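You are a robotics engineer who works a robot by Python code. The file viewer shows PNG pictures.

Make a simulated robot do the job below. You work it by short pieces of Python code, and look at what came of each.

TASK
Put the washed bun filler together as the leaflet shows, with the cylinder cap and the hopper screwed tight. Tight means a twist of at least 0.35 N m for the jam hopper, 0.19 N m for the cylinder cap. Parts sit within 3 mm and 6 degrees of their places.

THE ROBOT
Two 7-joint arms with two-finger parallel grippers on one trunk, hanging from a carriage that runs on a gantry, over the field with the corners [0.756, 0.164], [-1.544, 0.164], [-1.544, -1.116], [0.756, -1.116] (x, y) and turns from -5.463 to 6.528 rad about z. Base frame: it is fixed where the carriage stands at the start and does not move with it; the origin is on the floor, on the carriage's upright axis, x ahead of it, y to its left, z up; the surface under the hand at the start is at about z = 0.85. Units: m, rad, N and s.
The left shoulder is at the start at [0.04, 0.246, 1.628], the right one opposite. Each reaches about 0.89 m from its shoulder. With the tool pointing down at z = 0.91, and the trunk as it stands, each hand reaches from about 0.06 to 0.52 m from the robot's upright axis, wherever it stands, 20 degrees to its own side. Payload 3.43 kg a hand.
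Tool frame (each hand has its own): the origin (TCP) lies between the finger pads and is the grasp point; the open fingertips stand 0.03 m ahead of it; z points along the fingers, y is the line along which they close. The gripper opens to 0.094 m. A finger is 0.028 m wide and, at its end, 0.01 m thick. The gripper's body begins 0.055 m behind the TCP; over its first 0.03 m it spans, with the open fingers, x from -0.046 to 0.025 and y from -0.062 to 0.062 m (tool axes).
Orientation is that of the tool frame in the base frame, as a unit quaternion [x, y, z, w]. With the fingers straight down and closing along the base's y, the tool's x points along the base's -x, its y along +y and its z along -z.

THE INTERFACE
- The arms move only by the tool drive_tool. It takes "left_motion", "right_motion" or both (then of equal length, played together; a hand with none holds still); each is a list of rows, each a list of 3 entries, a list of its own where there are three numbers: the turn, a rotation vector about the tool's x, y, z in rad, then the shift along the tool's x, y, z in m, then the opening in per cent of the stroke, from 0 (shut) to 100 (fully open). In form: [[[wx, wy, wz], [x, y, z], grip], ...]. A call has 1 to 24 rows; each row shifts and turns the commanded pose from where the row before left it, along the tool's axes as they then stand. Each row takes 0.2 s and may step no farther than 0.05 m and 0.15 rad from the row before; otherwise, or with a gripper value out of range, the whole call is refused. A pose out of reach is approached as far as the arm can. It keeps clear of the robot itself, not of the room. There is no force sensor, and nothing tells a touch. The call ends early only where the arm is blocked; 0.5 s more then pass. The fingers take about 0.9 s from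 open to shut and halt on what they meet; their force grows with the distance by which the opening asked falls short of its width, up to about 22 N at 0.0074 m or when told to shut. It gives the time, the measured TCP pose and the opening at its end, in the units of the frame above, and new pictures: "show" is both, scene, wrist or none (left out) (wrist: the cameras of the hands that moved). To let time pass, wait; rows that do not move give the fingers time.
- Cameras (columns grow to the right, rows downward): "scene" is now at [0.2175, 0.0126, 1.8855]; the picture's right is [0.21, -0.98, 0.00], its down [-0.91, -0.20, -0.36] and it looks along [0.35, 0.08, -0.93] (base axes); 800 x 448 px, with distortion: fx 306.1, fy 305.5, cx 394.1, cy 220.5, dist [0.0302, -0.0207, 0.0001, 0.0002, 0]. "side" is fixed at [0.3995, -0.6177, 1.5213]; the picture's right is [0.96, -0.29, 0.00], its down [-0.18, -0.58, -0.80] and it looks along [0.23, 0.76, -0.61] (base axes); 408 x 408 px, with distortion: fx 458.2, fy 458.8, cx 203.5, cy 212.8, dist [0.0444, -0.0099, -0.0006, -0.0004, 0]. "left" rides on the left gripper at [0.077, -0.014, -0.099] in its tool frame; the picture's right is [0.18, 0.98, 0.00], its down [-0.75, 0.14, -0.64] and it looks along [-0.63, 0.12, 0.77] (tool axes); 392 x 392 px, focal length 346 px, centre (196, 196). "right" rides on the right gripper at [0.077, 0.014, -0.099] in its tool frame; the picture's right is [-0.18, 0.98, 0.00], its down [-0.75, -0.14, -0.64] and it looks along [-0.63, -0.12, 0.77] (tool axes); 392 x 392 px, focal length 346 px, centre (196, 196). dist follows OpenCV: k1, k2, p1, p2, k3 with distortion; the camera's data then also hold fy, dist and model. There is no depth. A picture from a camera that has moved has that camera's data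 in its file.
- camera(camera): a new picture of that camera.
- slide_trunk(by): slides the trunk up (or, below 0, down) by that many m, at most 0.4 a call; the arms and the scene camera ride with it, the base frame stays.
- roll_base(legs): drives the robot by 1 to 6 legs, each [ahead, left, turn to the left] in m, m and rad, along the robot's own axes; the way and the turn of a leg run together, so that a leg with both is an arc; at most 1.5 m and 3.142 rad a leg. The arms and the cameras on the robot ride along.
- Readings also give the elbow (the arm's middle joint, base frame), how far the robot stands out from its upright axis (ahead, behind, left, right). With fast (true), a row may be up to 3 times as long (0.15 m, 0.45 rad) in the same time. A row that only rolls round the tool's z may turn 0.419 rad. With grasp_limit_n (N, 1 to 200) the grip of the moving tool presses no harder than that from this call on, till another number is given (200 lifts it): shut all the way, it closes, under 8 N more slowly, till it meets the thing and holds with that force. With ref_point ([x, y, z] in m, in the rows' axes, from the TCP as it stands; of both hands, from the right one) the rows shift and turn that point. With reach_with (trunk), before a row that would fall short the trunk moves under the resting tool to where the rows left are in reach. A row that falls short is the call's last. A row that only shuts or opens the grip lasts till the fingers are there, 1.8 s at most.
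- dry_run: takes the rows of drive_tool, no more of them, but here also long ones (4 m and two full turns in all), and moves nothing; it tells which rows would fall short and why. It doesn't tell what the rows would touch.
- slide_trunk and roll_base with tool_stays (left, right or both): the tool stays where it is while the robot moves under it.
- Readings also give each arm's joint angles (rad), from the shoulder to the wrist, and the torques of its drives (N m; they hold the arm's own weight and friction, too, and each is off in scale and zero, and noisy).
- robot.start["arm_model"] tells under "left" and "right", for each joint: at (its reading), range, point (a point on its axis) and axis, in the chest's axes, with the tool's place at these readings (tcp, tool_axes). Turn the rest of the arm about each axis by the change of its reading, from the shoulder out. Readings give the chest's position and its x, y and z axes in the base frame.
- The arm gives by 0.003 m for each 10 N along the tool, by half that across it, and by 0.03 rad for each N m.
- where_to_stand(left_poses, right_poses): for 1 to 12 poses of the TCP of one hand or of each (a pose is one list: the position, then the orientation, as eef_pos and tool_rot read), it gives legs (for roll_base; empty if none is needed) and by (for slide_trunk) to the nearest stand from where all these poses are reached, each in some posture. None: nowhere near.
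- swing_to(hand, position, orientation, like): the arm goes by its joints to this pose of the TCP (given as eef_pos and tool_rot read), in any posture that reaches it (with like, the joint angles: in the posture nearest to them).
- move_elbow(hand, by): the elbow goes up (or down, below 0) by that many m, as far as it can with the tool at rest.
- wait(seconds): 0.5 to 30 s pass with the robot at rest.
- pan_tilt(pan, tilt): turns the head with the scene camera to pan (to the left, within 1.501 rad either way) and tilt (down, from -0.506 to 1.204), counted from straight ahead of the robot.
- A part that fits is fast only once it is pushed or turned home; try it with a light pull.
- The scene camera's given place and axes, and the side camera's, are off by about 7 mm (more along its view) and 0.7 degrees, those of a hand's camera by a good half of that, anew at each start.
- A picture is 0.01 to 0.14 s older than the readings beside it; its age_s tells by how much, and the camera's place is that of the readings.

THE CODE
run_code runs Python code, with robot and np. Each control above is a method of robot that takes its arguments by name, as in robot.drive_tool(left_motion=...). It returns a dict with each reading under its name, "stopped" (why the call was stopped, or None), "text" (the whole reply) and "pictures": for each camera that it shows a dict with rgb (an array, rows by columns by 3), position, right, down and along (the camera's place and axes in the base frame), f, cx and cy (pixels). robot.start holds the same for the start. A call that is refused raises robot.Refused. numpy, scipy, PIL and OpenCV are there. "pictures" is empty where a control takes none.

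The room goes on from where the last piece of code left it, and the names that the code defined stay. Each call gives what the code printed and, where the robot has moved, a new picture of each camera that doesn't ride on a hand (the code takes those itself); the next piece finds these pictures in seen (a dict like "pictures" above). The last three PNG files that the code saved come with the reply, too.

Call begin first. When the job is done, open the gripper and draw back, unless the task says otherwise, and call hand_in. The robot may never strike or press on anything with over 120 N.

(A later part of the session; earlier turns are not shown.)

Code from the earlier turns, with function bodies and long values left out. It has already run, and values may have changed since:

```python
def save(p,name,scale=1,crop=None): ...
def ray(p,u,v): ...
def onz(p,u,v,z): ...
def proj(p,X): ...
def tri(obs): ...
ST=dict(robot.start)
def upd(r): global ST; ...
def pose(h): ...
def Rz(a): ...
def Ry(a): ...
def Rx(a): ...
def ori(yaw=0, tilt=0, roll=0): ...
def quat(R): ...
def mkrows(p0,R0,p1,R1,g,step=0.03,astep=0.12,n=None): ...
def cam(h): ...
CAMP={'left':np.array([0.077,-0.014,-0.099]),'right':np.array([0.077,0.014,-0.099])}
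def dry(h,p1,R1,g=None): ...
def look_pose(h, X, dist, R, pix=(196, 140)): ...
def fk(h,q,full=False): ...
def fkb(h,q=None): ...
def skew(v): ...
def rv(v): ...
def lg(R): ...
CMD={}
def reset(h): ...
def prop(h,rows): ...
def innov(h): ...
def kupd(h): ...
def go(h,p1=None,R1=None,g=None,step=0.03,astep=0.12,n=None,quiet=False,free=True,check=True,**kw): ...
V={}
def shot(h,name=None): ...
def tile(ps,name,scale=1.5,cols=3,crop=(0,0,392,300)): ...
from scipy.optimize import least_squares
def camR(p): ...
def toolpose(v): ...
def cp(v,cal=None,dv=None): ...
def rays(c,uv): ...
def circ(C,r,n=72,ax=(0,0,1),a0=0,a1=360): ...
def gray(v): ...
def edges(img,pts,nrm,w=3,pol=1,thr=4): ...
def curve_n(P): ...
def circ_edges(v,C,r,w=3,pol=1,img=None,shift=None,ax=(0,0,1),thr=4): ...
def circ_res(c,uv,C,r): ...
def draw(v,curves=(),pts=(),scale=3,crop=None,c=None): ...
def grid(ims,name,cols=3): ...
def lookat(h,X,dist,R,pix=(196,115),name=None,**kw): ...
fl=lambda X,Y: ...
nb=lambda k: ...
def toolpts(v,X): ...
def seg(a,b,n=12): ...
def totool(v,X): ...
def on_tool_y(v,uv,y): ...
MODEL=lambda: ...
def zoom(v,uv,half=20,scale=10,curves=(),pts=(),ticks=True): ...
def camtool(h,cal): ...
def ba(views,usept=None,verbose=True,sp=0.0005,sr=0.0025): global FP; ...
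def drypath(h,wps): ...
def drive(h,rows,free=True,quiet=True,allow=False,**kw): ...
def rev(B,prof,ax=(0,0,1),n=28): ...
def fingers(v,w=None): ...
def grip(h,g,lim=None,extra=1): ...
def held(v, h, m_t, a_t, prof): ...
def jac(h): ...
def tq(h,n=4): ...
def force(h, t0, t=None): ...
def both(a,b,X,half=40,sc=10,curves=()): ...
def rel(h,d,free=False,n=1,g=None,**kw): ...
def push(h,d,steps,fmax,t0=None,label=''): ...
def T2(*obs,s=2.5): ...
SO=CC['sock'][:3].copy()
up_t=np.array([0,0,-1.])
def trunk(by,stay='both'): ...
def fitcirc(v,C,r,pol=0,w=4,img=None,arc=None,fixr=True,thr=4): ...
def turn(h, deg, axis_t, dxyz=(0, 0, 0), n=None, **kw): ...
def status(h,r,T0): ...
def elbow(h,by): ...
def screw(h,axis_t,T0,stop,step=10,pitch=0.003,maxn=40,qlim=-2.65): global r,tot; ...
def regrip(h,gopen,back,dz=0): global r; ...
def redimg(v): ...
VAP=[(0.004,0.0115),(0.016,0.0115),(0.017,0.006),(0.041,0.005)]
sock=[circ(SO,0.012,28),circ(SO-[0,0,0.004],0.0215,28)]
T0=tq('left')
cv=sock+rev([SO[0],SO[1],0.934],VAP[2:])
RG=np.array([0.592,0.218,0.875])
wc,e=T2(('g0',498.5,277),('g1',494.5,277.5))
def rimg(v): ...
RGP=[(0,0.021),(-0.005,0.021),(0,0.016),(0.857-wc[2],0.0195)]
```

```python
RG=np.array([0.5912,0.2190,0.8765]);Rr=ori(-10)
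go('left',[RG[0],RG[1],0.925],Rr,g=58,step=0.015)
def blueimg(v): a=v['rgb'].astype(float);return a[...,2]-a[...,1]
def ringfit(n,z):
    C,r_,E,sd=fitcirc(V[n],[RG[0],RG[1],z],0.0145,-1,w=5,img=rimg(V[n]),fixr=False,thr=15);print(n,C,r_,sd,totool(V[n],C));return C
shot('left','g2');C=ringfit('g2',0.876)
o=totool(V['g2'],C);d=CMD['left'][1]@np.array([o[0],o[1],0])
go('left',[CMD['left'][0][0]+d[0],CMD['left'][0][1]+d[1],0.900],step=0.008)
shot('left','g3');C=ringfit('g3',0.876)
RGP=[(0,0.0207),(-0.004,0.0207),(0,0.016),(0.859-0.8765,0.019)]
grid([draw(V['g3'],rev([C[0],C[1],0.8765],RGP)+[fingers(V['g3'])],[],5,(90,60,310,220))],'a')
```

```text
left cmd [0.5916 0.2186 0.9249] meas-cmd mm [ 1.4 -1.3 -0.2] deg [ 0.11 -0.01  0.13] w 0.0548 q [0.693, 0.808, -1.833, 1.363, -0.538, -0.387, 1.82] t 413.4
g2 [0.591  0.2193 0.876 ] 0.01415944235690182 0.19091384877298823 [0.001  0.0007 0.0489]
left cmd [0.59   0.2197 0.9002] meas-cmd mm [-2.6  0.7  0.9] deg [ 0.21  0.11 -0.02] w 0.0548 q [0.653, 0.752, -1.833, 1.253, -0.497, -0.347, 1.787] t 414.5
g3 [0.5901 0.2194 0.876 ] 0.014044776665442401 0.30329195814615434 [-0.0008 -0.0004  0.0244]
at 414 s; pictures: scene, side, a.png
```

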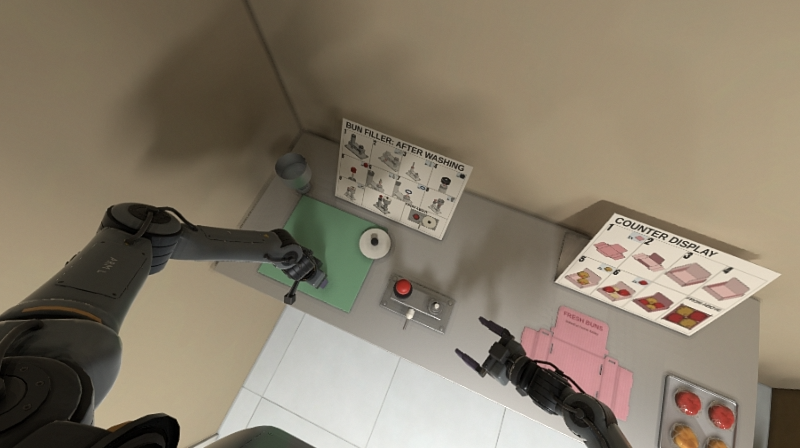

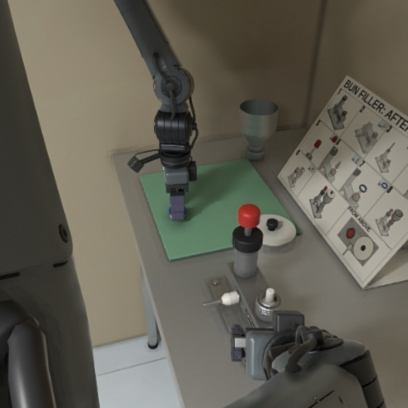

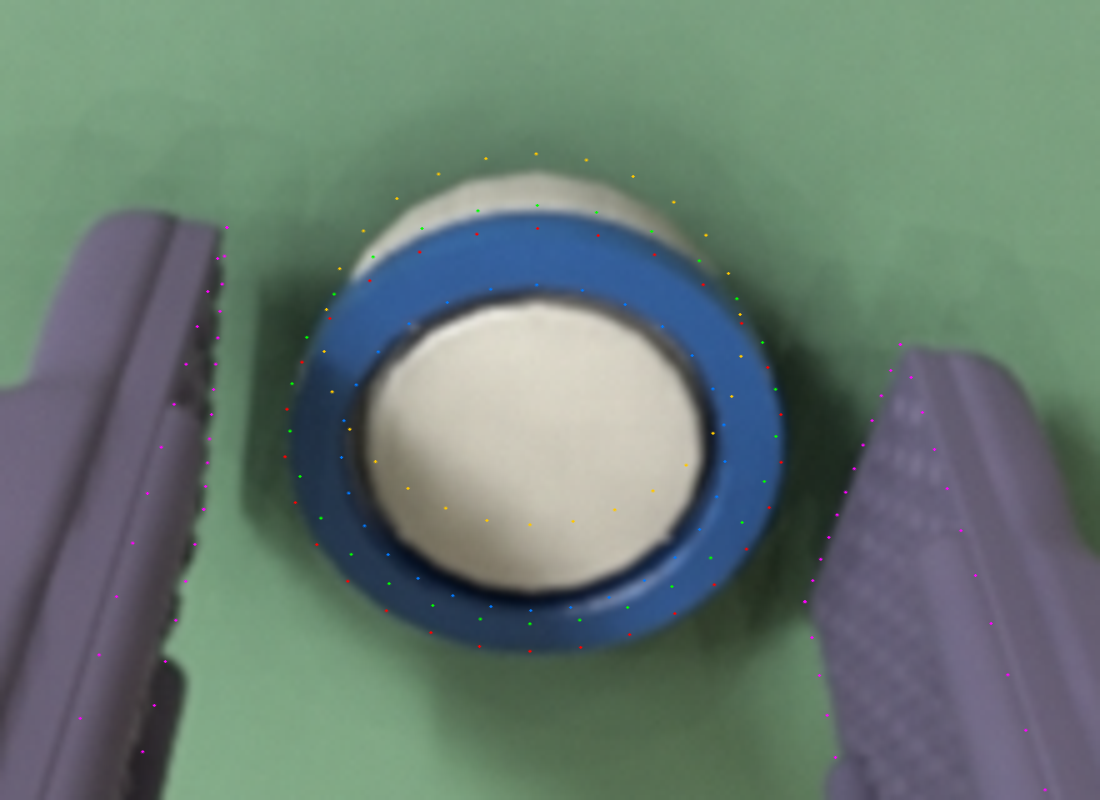

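```python
d=CMD['left'][1]@np.array([-0.0005,-0.0001,0]);rel('left',[d[0],d[1],-0.0005])
grip('left',0,4,5);grip('left',0,10,2)
zg=CMD['left'][0][2]
shot('left','g4')
rel('left',[0,0,0.008],n=4);shot('left','g5')
rel('left',[0,0,0.02],n=3,free=True);shot('left','g6');print(ST['left_gripper_width'])
grid([draw(V[n],[],[],3.5,(110,40,290,220)) for n in('g4','g5','g6')],'a')
```

```text
left width 0.0407 inn [-0.6  0.7  0.3]
left width 0.0404 inn [-0.6  0.7  0.3]
0.0403
at 420 s; pictures: scene, side, a.png
```

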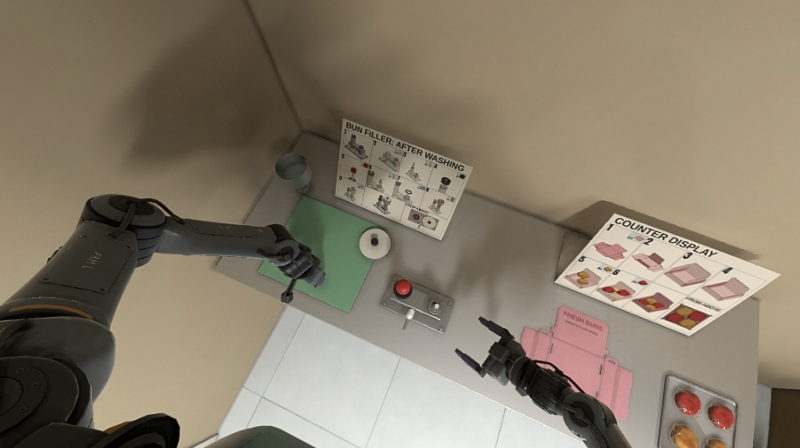

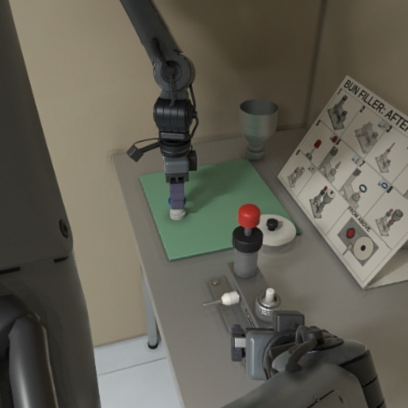

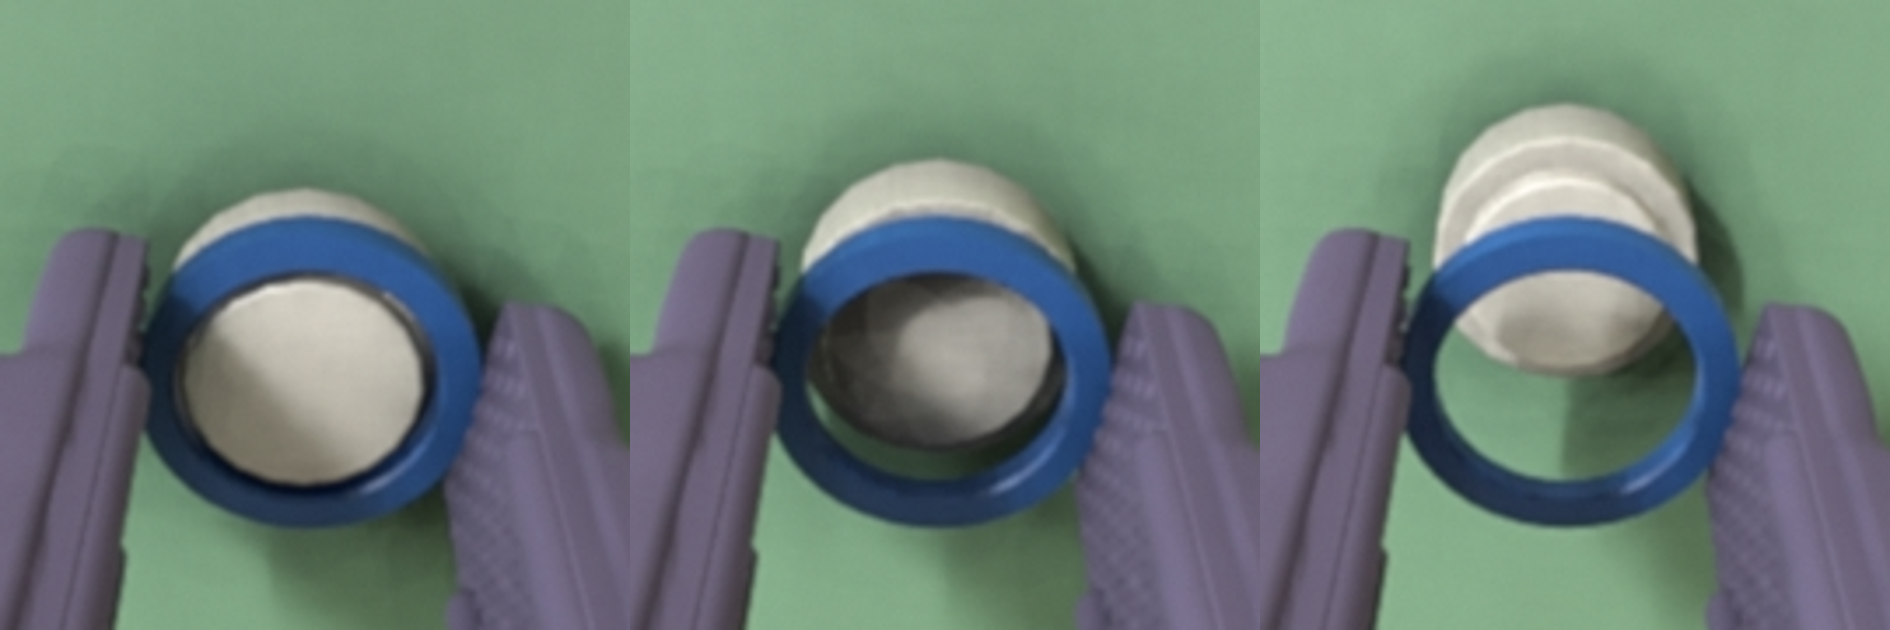

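```python
rg_t=np.array([-0.0003,0,zg-0.8725]);RGP=[(0,0.0207),(0.004,0.0207),(0.004,0.016)]
go('left',[0.57,0.15,1.0],ori(-15))
go('left',[0.55,0.04,1.07],ori(-25))
go('left',[0.55,-0.06,1.10],ori(-25))
go('left',[0.58,-0.17,1.09],ori(-15))
go('left',[SO[0],SO[1],1.06],Rr)
go('left',[SO[0]+0.0005,SO[1]-0.0003,1.02],Rr,step=0.015)
go('left',[SO[0]+0.0005,SO[1]-0.0003,SO[2]+0.005+rg_t[2]],Rr,step=0.008)
shot('left','g7');shot('right','g8')
sock=[circ(SO,0.015,28),circ(SO-[0,0,0.004],0.021,28)]
cv=sock+held(V['g7'],'left',rg_t,up_t,RGP)
grid([zoom(V[n],proj(cp(V[n]),SO+[0,0,0.004]),hf,sc,c) for c in(cv,()) for n,hf,sc in(('g7',57,7),('g8',40,10))],'a',2)
```

```text
left cmd [0.5701 0.1504 1.0005] meas-cmd mm [0.3 1.2 1.7] deg [-0.1   0.13  0.18] w 0.0403 q [0.77, 0.864, -1.81, 1.716, -0.723, -0.593, 1.955] t 421.6
left cmd [0.5501 0.0399 1.0702] meas-cmd mm [ 0.2 -0.2  0.7] deg [ 0.06 -0.25  0.18] w 0.0403 q [0.834, 0.66, -1.759, 1.922, -1.103, -0.759, 2.267] t 423.0
left cmd [ 0.5493 -0.0597  1.0998] meas-cmd mm [-1.9  0.8 -0.5] deg [ 0.09 -0.14  0.04] w 0.0403 q [0.934, 0.332, -1.799, 1.855, -1.311, -0.702, 2.637] t 424.3
left cmd [ 0.5796 -0.1698  1.0905] meas-cmd mm [-1.2  0.6  1.3] deg [-0.1   0.13  0.07] w 0.0403 q [0.908, 0.017, -1.73, 1.484, -1.333, -0.644, 2.749] t 425.5
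left cmd [ 0.6511 -0.1607  1.0599] meas-cmd mm [ 1.1 -0.4 -0.3] deg [-0.23  0.02 -0.33] w 0.0403 q [0.932, 0.009, -1.719, 1.23, -1.192, -0.545, 2.553] t 426.5
left cmd [ 0.6513 -0.1612  1.02  ] meas-cmd mm [-0.  -1.1 -0.1] deg [-0.33  0.14  0.13] w 0.0403 q [0.878, -0.026, -1.756, 1.093, -1.079, -0.532, 2.447] t 427.4
left cmd [ 0.6514 -0.1609  0.9871] meas-cmd mm [ 0.3 -0.1  0.6] deg [-0.33  0.14  0.13] w 0.0403 q [0.846, -0.073, -1.815, 0.958, -0.984, -0.48, 2.374] t 428.8
at 429 s; pictures: scene, side, a.png
```

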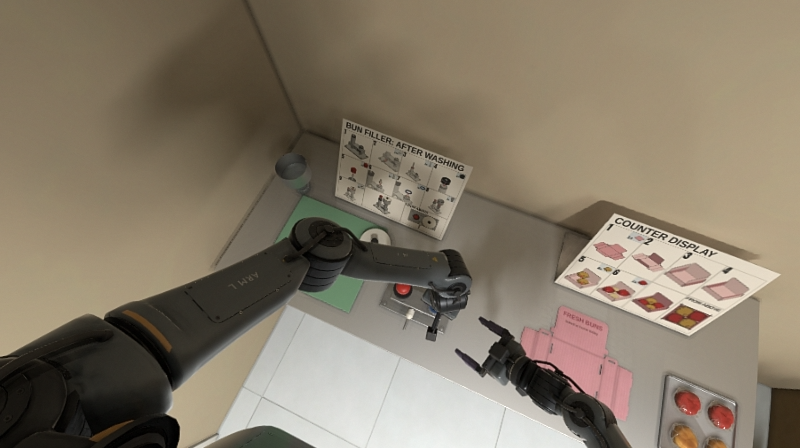

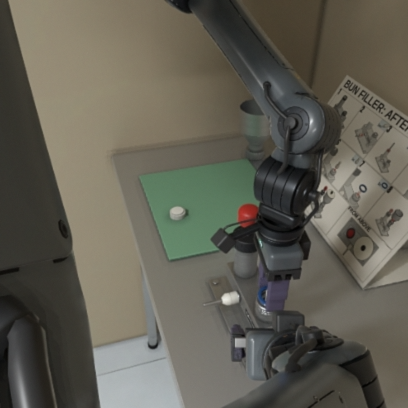

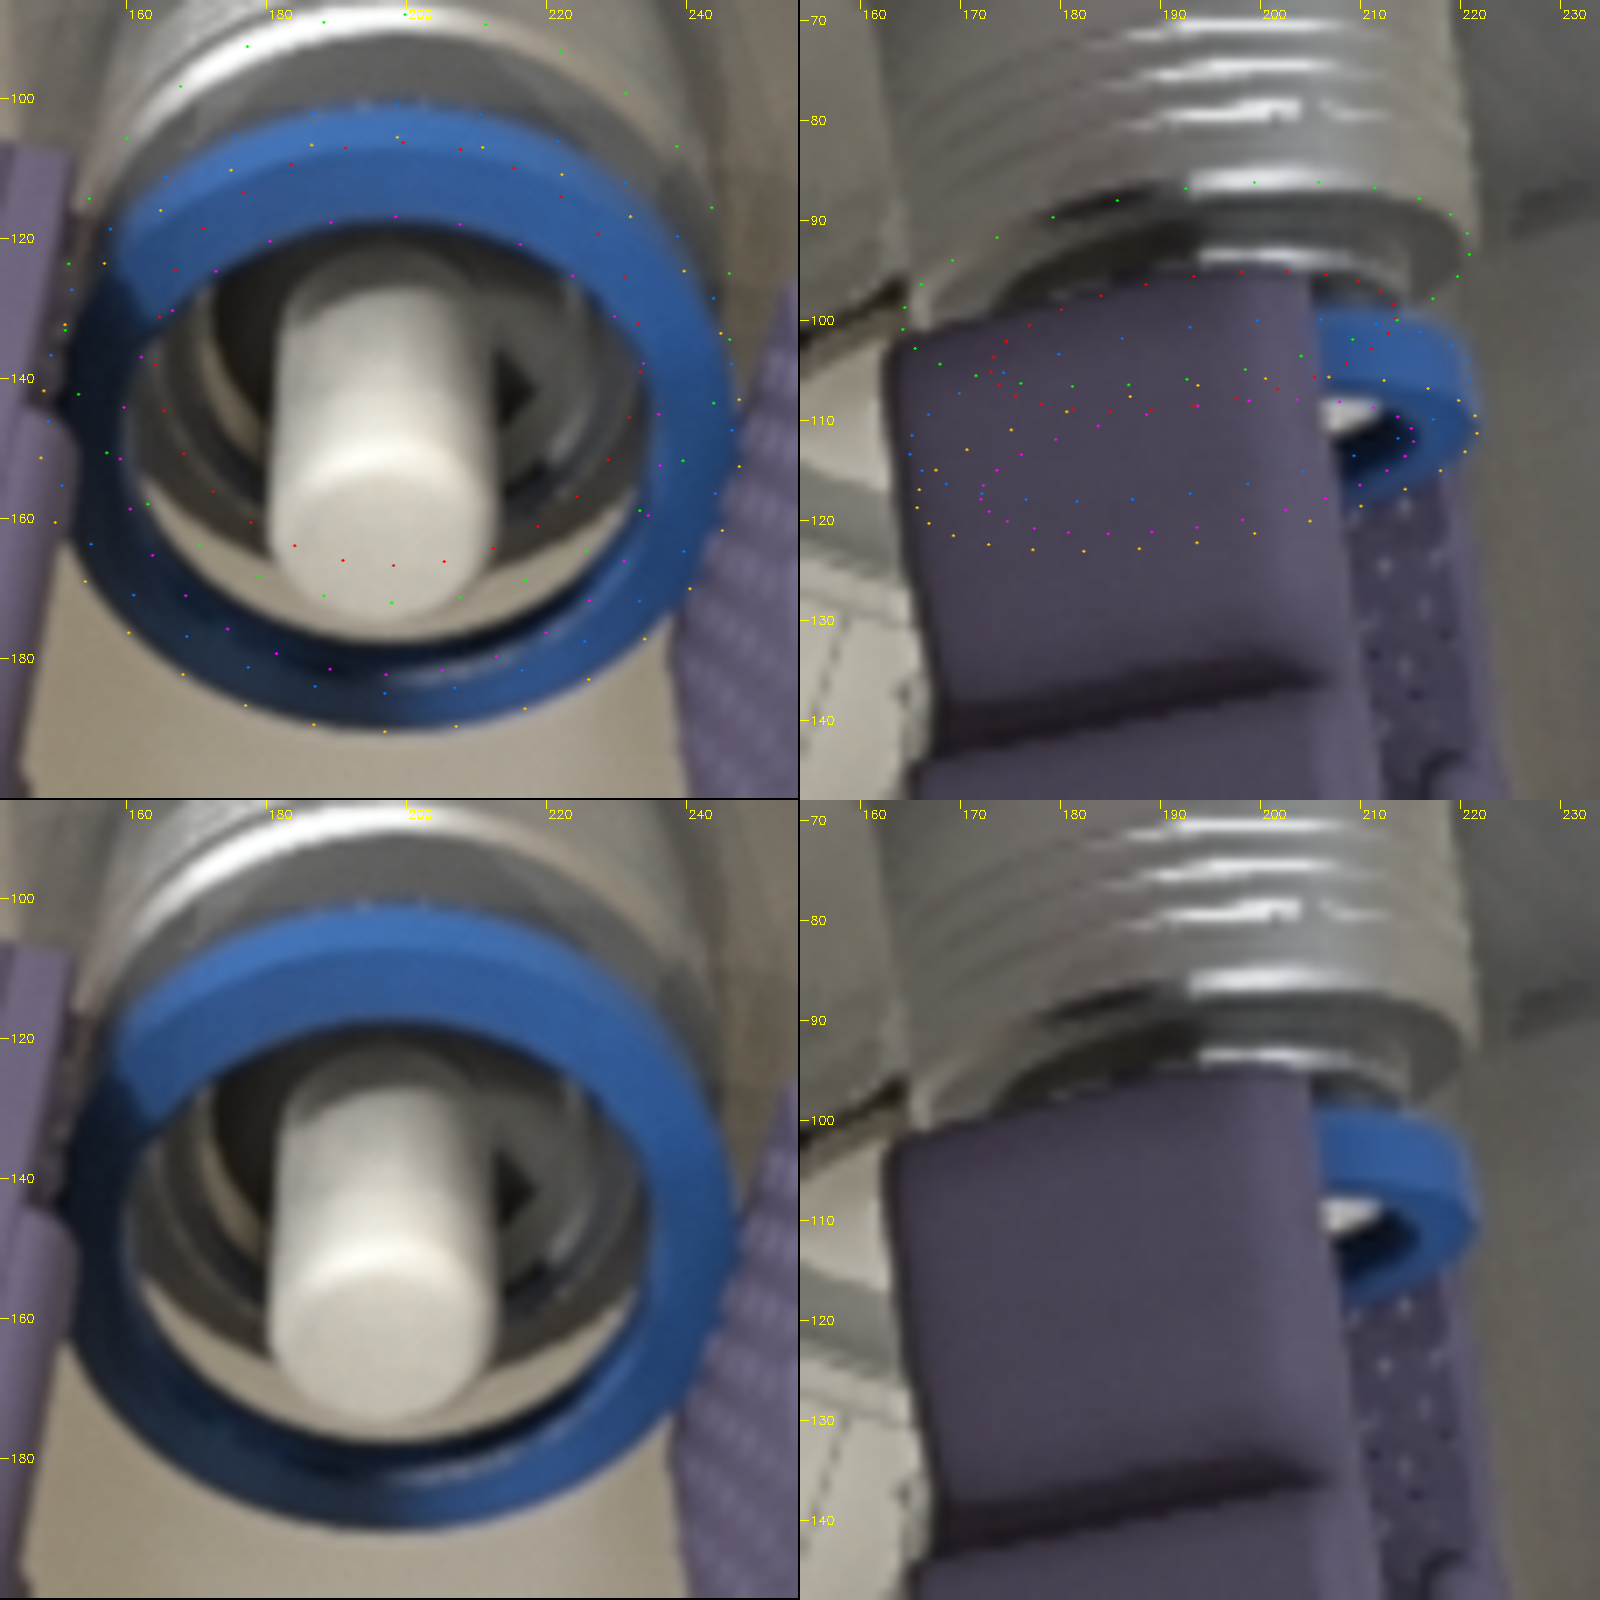

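```python
rel('left',[-0.0014,-0.0003,-0.002])
shot('right','g8')
T0=tq('left')
push('left',[0,0,-0.001],10,4.5,T0)
shot('left','g7');shot('right','g9')
grid([zoom(V[n],proj(cp(V[n]),SO+[0,0,0.002]),hf,sc) for n,hf,sc in(('g8',40,8),('g7',64,5),('g9',40,8))],'a',3)
```

```text
0 cmd [ 0.65   -0.1612  0.9841] inn [-0.2 -0.3  0.5] F [-0.2 -0.5 -0.6] w 0.0403
1 cmd [ 0.65   -0.1612  0.9831] inn [0.9 0.7 0.2] F [ 0.  -0.4 -0.3] w 0.0403
2 cmd [ 0.65   -0.1612  0.9821] inn [-0.4  0.8  1.3] F [-0.  -0.5 -0.6] w 0.0403
3 cmd [ 0.65   -0.1612  0.9811] inn [-0.2 -0.7  0.8] F [-0.1 -0.6 -1.1] w 0.0403
4 cmd [ 0.65   -0.1612  0.9801] inn [ 1.5 -0.4 -1.7] F [ 0.  -0.3 -1.3] w 0.0403
5 cmd [ 0.65   -0.1612  0.9791] inn [0.6 0.7 0.1] F [-0.3  0.1  0.3] w 0.0403
6 cmd [ 0.65   -0.1612  0.9781] inn [0.7 0.7 1. ] F [ 0.3 -0.7 -3.9] w 0.0403
7 cmd [ 0.65   -0.1612  0.9771] inn [0.7 0.7 1.9] F [ 0.6 -2.1 -8.9] w 0.0403
at 434 s; pictures: scene, side, a.png
```

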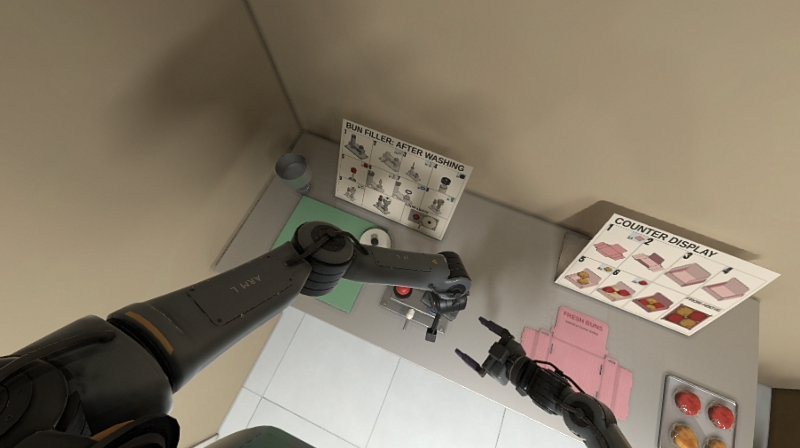

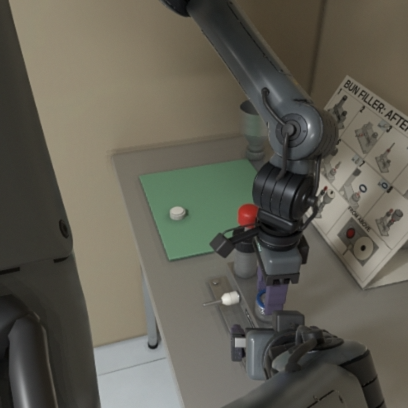

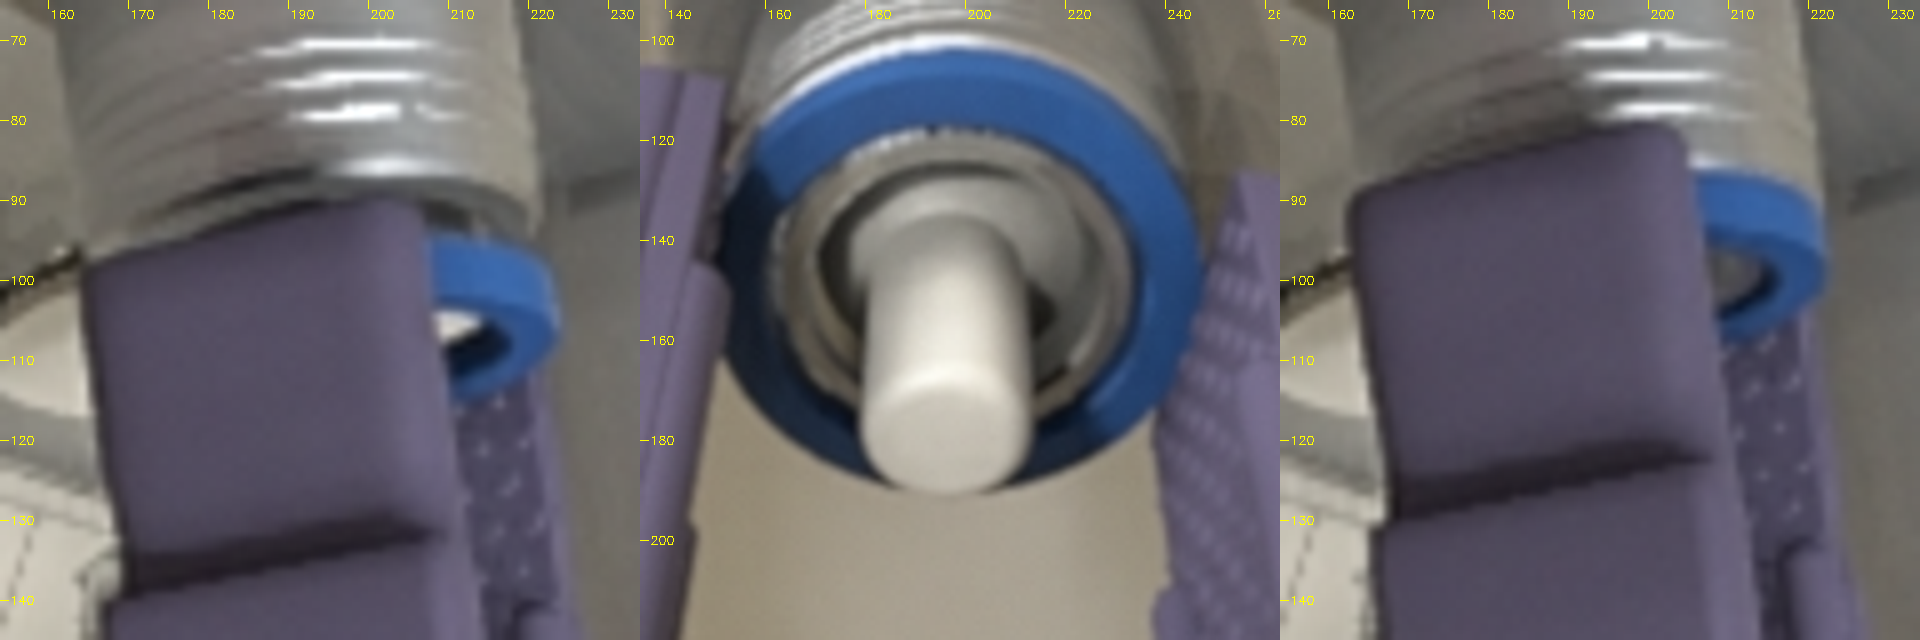

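```python
rel('left',[0,0,0.0015])
grip('left',58,None,2)
rel('left',[0,0,0.05],n=5,free=True)
shot('left','g7');shot('right','g9')
cv=rev(SO-[0,0,0.004],RGP)
grid([zoom(V[n],proj(cp(V[n]),SO+[0,0,0.002]),hf,sc,c) for c in(cv,()) for n,hf,sc in(('g7',57,7),('g9',40,10))],'a',2)
go('left',[0.64,-0.17,1.11],ori(-10))
go('left',[0.56,-0.08,1.13],ori(-30))
go('left',[0.58,0.12,1.12],ori(-20),g=100)
```

```text
left width 0.0544 inn [ 0.5 -0.6  0.7]
left cmd [ 0.6403 -0.1702  1.1103] meas-cmd mm [ 1.  -0.9  0.9] deg [-0.11  0.01  0.24] w 0.0544 q [0.97, 0.014, -1.649, 1.375, -1.354, -0.569, 2.719] t 438.3
left cmd [ 0.56   -0.0797  1.1304] meas-cmd mm [0.1 0.9 1.4] deg [-0.14 -0.08  0.09] w 0.0544 q [1.136, 0.232, -1.932, 1.899, -1.26, -0.548, 2.702] t 439.8
left cmd [0.5803 0.1195 1.1198] meas-cmd mm [ 0.6 -1.4 -0.3] deg [-0.25 -0.07 -0.15] w 0.0939 q [1.199, 0.86, -2.04, 2.073, -0.979, -0.557, 2.316] t 441.6
at 442 s; pictures: scene, side, a.png
```

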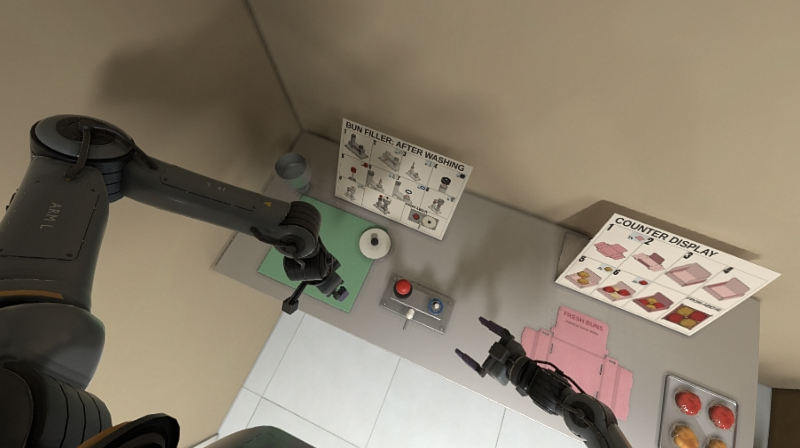

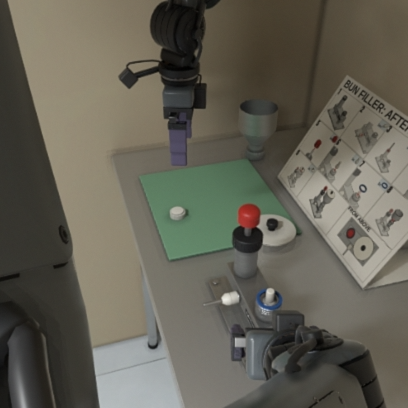

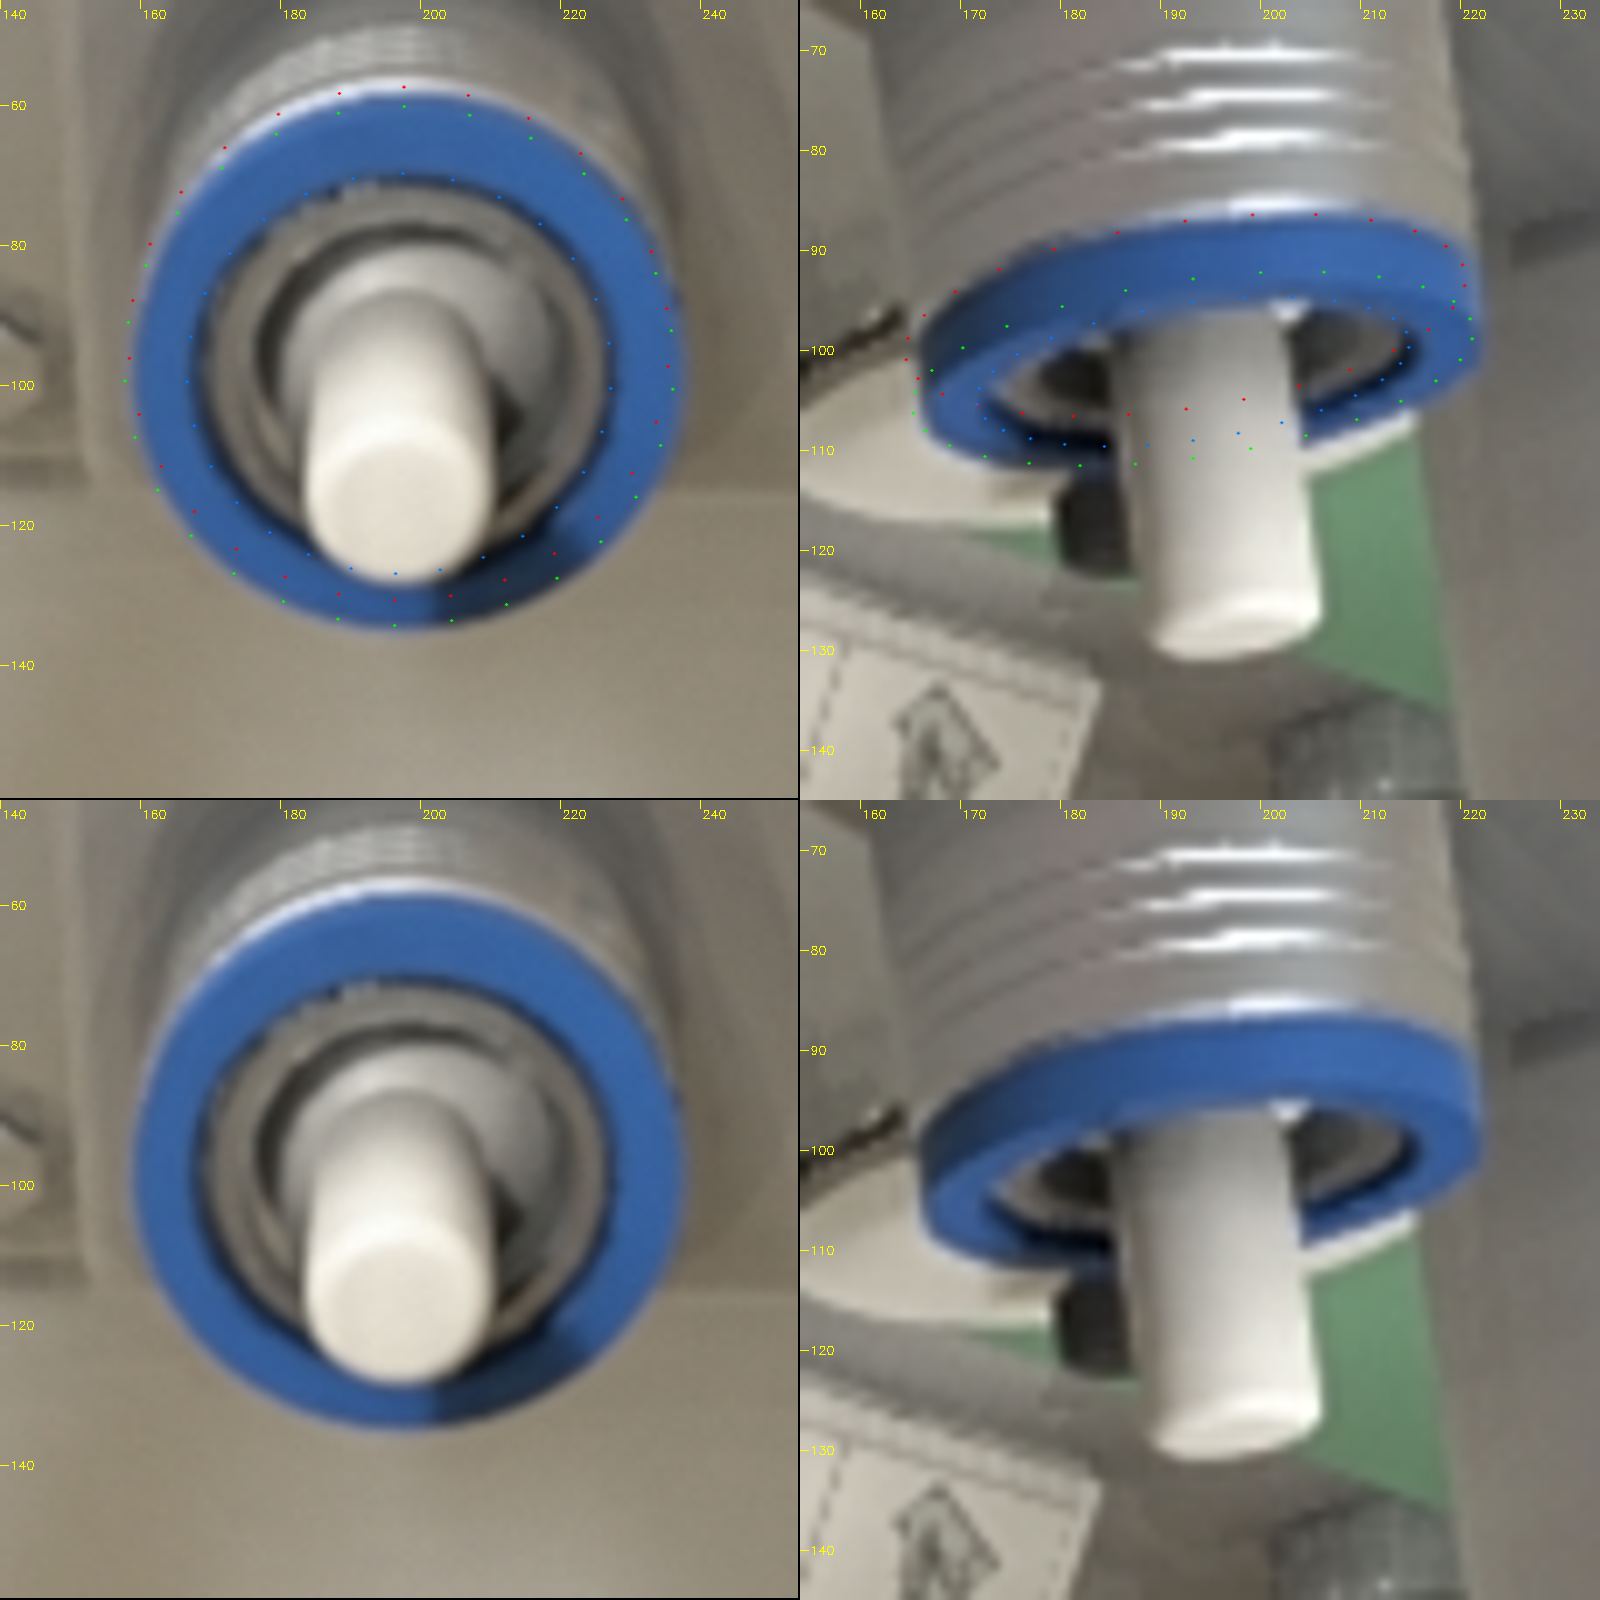

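```python
go('right',[0.56,-0.34,1.06])
go('left',[0.64,0.25,1.08],ori(10,15))
trunk(-0.12)
HO=np.array([0.88,0.44,0.85])
for n,R,X,dist,pix in(('h0',ori(15,40),[0.88,0.44,0.93],0.34,(196,125)),('h1',ori(65,30),[0.88,0.44,0.94],0.33,(196,125))):
    t=look_pose('left',X,dist,R,pix);print(t,t+R@CAMP['left'])
    try: go('left',t,R);shot('left',n);print(ST['left_elbow'],ST['stands out'])
    except RuntimeError as e: print(e)
grid([draw(V[n],[],[],2.5) for n in('h0','h1') if n in V],'a')
```

```text
right cmd [ 0.5598 -0.3408  1.06  ] meas-cmd mm [-0.7 -2.7 -0.1] deg [-0.01  0.08 -0.14] w 0.094 q [-0.169, 1.077, -0.808, 1.777, -0.374, 0.143, 0.293] t 443.2
left cmd [0.6406 0.2506 1.0802] meas-cmd mm [1.3 1.7 0.2] deg [ 0.21 -0.09 -0.14] w 0.0939 q [1.068, 1.157, -2.028, 1.895, -0.483, -0.62, 2.203] t 444.7
trunk None [0.3019, -0.1109, 1.5099] [0.4361, 0.4611, 1.4736] [1.323, 1.351, -1.955, 2.197, -0.883, -0.602, 2.403] [-0.237, 1.393, -0.724, 2.161, -0.283, 0.068, 0.532]
[0.6997 0.3748 1.0314] [0.5849 0.3295 1.0577]
left cmd [0.6981 0.3744 1.0308] meas-cmd mm [-2.6 -0.8 -1.2] deg [0.2  0.05 0.23] w 0.0939 q [1.059, 1.442, -2.063, 1.899, 0.117, -0.614, 1.784] t 448.6
[0.3956, 0.4667, 1.4603] [0.44, 0.094, 0.648, 0.652]
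[0.8255 0.2866 1.0677] [0.7891 0.1754 1.1149]
left cmd [0.8255 0.287  1.0676] meas-cmd mm [-0.1  0.4 -0.1] deg [-0.19  0.12  0.41] w 0.0939 q [0.257, 0.443, -0.143, 1.571, -0.721, -1.6, 1.936] t 453.2
[0.4474, 0.2769, 1.2187] [0.589, 0.094, 0.458, 0.652]
at 453 s; pictures: scene, side, a.png
```

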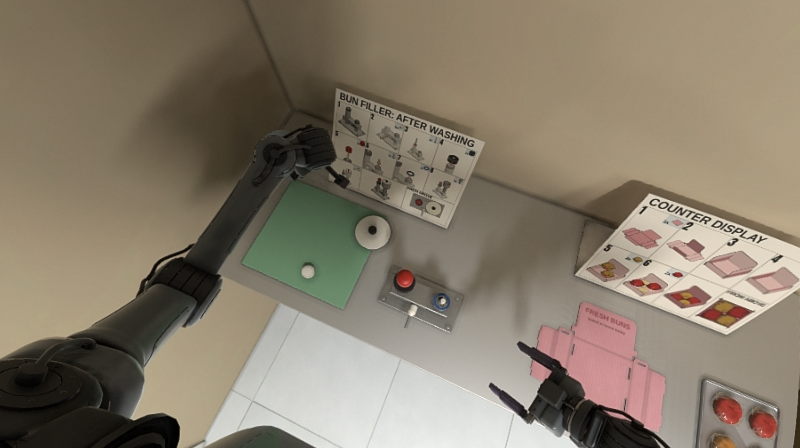

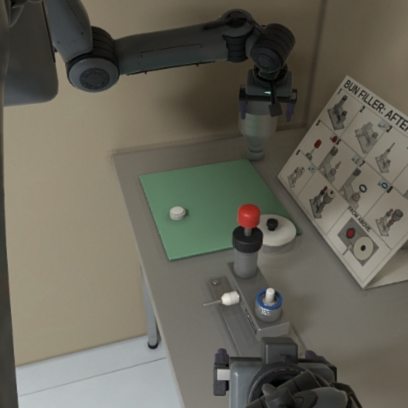

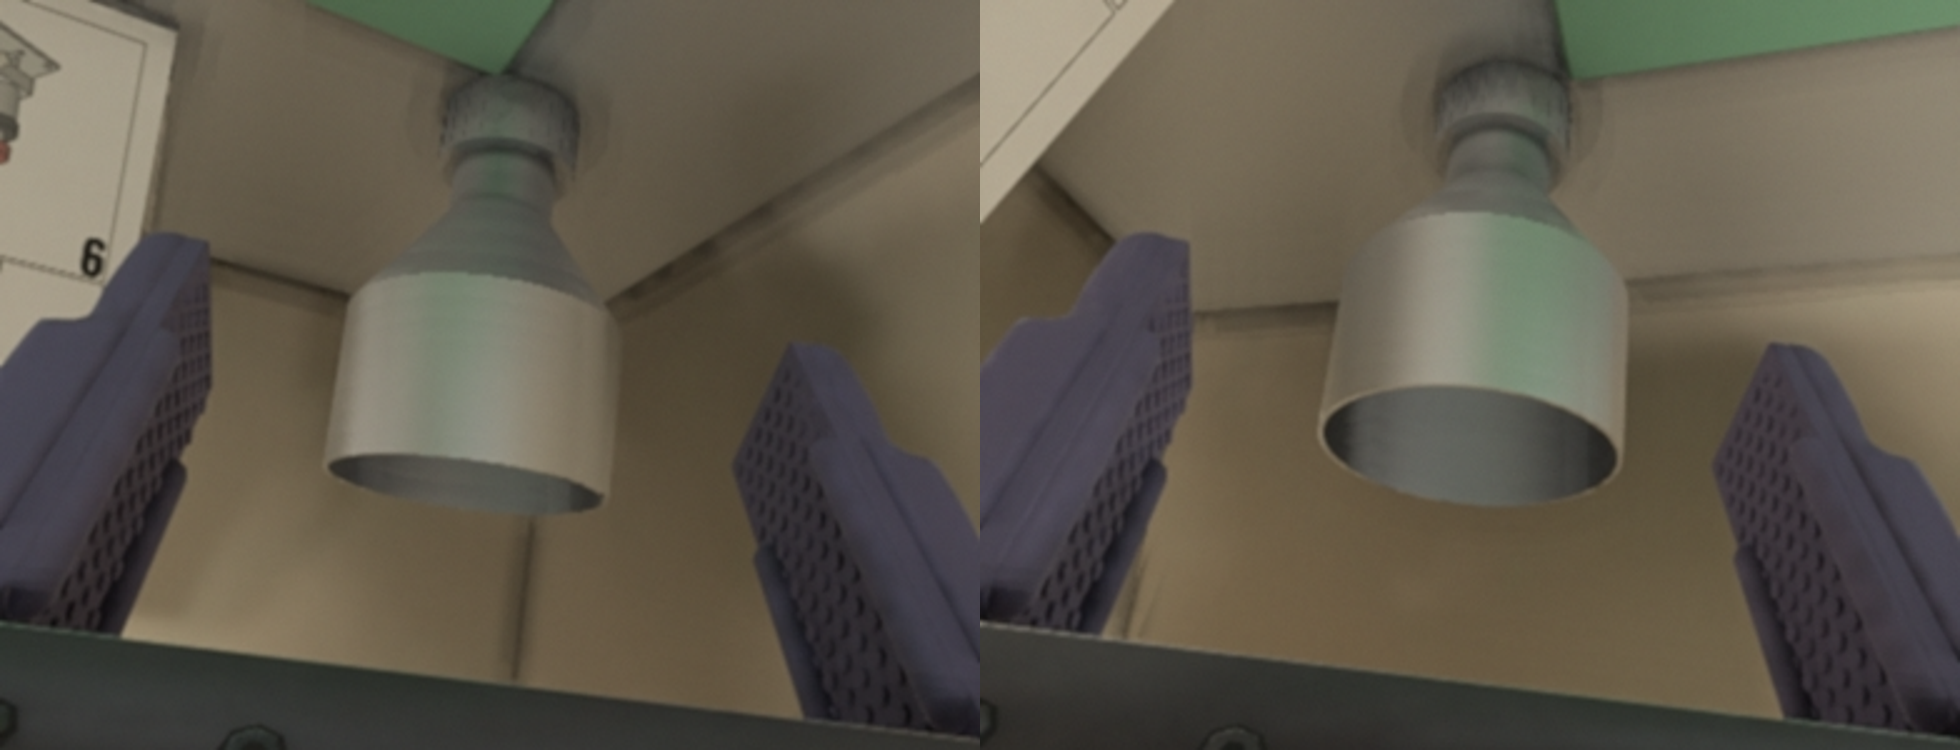

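```python
hc,e=T2(('h0',466,484),('h1',491,445));print(hc,e)
def inner_edges(n,C,r):
    P=proj(cp(V[n]),circ(C,r,90));N=curve_n(P);m=N[:,1]<-0.1
    return edges(gray(V[n]),P[m],N[m],4,1,5)
def outer_edges(n,C,r):
    P=proj(cp(V[n]),circ(C,r,90));N=curve_n(P);m=N[:,1]>0.1
    a=V[n]['rgb'].astype(float)
    return edges(a[...,0]-a[...,2],P[m],N[m],4,1,3)
x=np.r_[hc,0.052]
for it in range(3):
    Ei={n:inner_edges(n,x[:3],x[3]-0.0015) for n in('h0','h1')};Eo={n:outer_edges(n,x[:3],x[3]) for n in('h0','h1')}
    s=least_squares(lambda x:np.concatenate([np.r_[circ_res(cp(V[n]),Ei[n],x[:3],x[3]-0.0015),circ_res(cp(V[n]),Eo[n],x[:3],x[3]-0.0005)] for n in Ei]),x,loss='soft_l1',x_scale=.001);x=s.x
print(x,s.fun.std())
HO=np.array([x[0],x[1],0.851]);HH=x[2]-0.851;HR=x[3]
HOP=[(0,0.026),(0.024,0.026),(0.024,0.018),(0.05,0.018),(0.095,HR),(HH,HR)]
grid([zoom(V[n],proj(cp(V[n]),HO+[0,0,0.085]),100,4.5,rev(HO,HOP,n=40)) for n in('h0','h1')],'a')
```

```text
[0.8735 0.4359 0.9992] [0.0011, 0.0011]
[0.8739 0.4359 1.0013 0.0513] 1.1795878318502475
at 453 s; pictures: a.png
```

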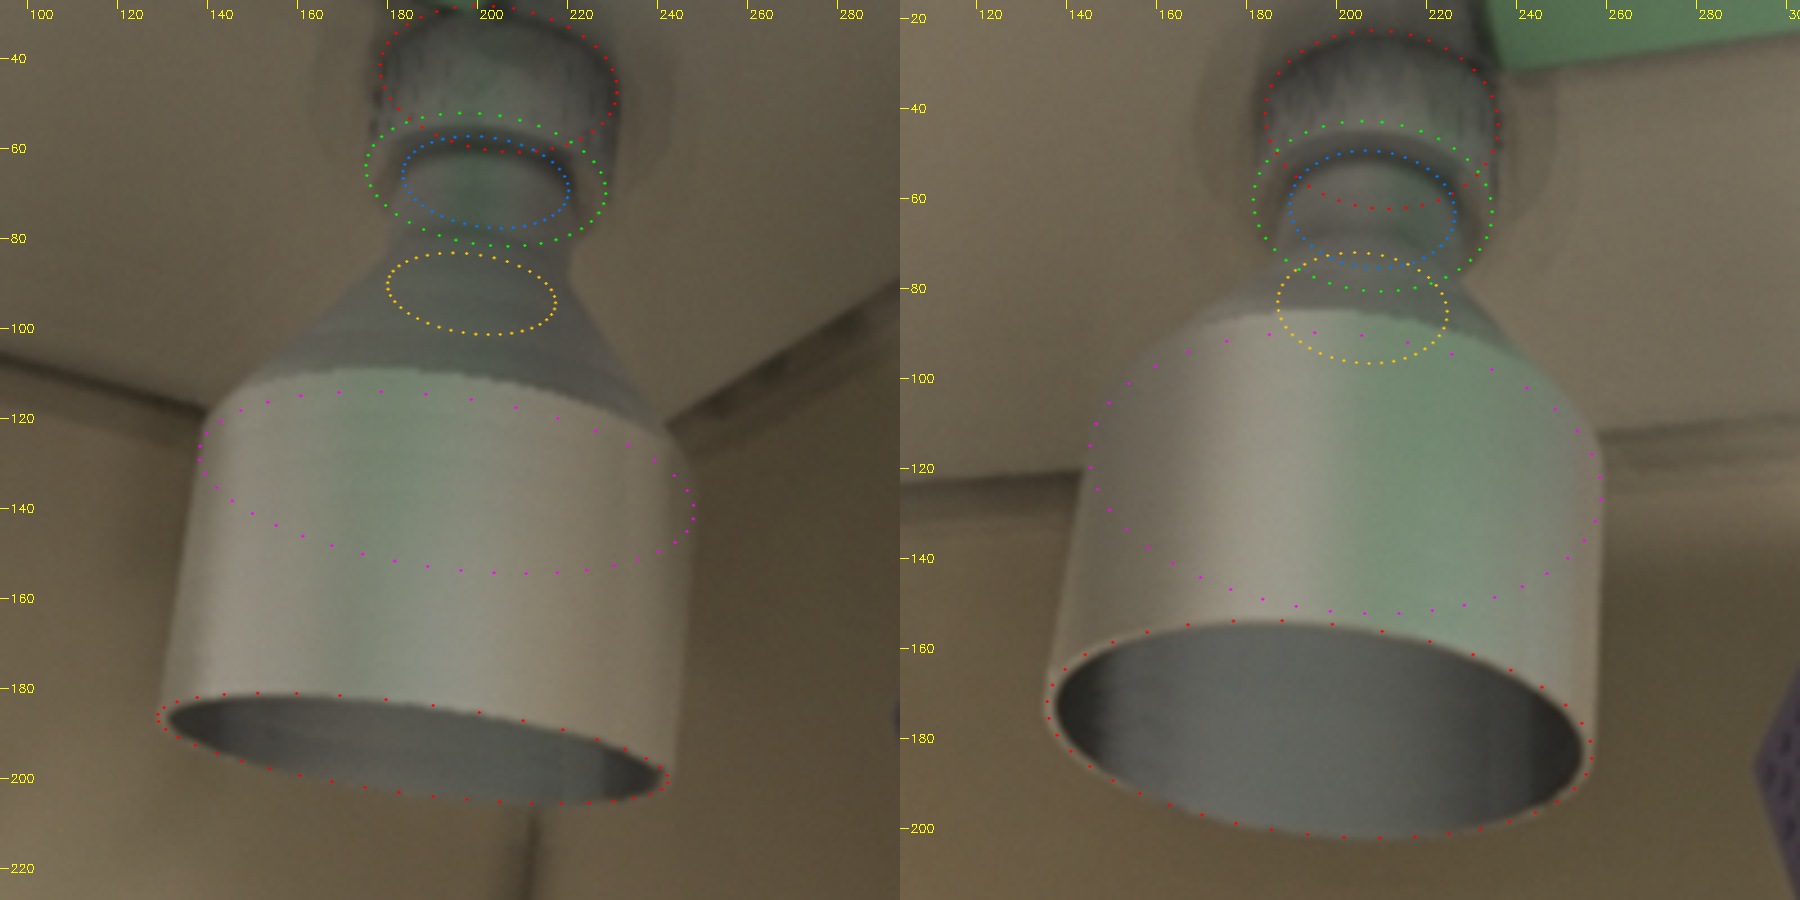

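```python
HO=np.array([0.8742,0.4362,0.851]);HOP=[(0,0.027),(0.026,0.027),(0.026,0.0195),(0.047,0.0195),(0.091,0.052),(0.150,0.052)]
go('left',[0.78,0.30,1.07],ori(40,25),g=40)
elbow('left',0.2)
Rh=ori(-40);RP=0.0501
Gh=np.array([HO[0],HO[1],0.993])-Rh[:,1]*RP;print(Gh)
print(drypath('left',[([0.79,0.34,1.07],ori(0,5),4),(Gh+[0,0,0.07],Rh,4),(Gh,Rh,3),(Gh+[0,0,0.04],Rh,2),([0.72,0.30,1.08],ori(-20),5)]))
```

```text
left cmd [0.7798 0.3    1.0704] meas-cmd mm [-0.5  0.   1.2] deg [-0.04 -0.22 -0.01] w 0.0738 q [0.072, 0.374, 0.19, 1.749, -1.108, -1.421, 1.665] t 454.7
elbow None [0.4862, 0.4201, 1.3935] [0.852, 1.082, -1.237, 1.745, -1.114, -0.773, 2.714] [ 0.2 -0.1  0.3]
[0.842  0.3978 0.993 ]
every row is in reach
at 457 s; pictures: scene, side
```

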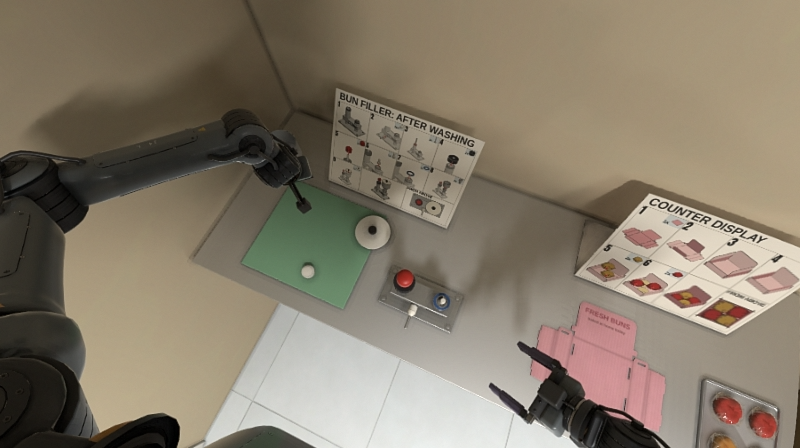

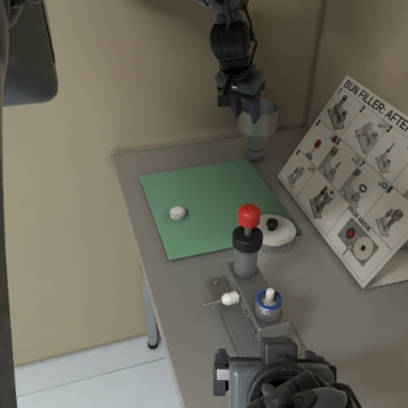

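```python
grip('left',35,200,1)
go('left',[0.79,0.34,1.07],ori(0,5))
go('left',Gh+[0,0,0.055],Rh)
print(ST['left_elbow'],ST['stands out'])
shot('left','h2')
grid([draw(V['h2'],rev(HO,HOP,n=60)+[circ(HO+[0,0,0.15],0.05,60),fingers(V['h2'])],[],3)],'a')
```

```text
left width 0.0333 inn [0.  0.1 0. ]
left cmd [0.789  0.3401 1.0685] meas-cmd mm [-1.9  0.1 -2.7] deg [-0.46  0.3  -0.02] w 0.0333 q [1.0, 1.07, -1.285, 1.41, -1.222, -0.237, 1.822] t 460.1
left cmd [0.8418 0.3977 1.0488] meas-cmd mm [-0.3 -0.4  1.9] deg [ 0.   -0.    0.38] w 0.0333 q [1.169, 0.813, -1.471, 0.782, -1.241, -0.056, 0.822] t 461.7
[0.5767, 0.3625, 1.4127] [0.592, 0.094, 0.567, 0.652]
at 462 s; pictures: scene, side, a.png
```

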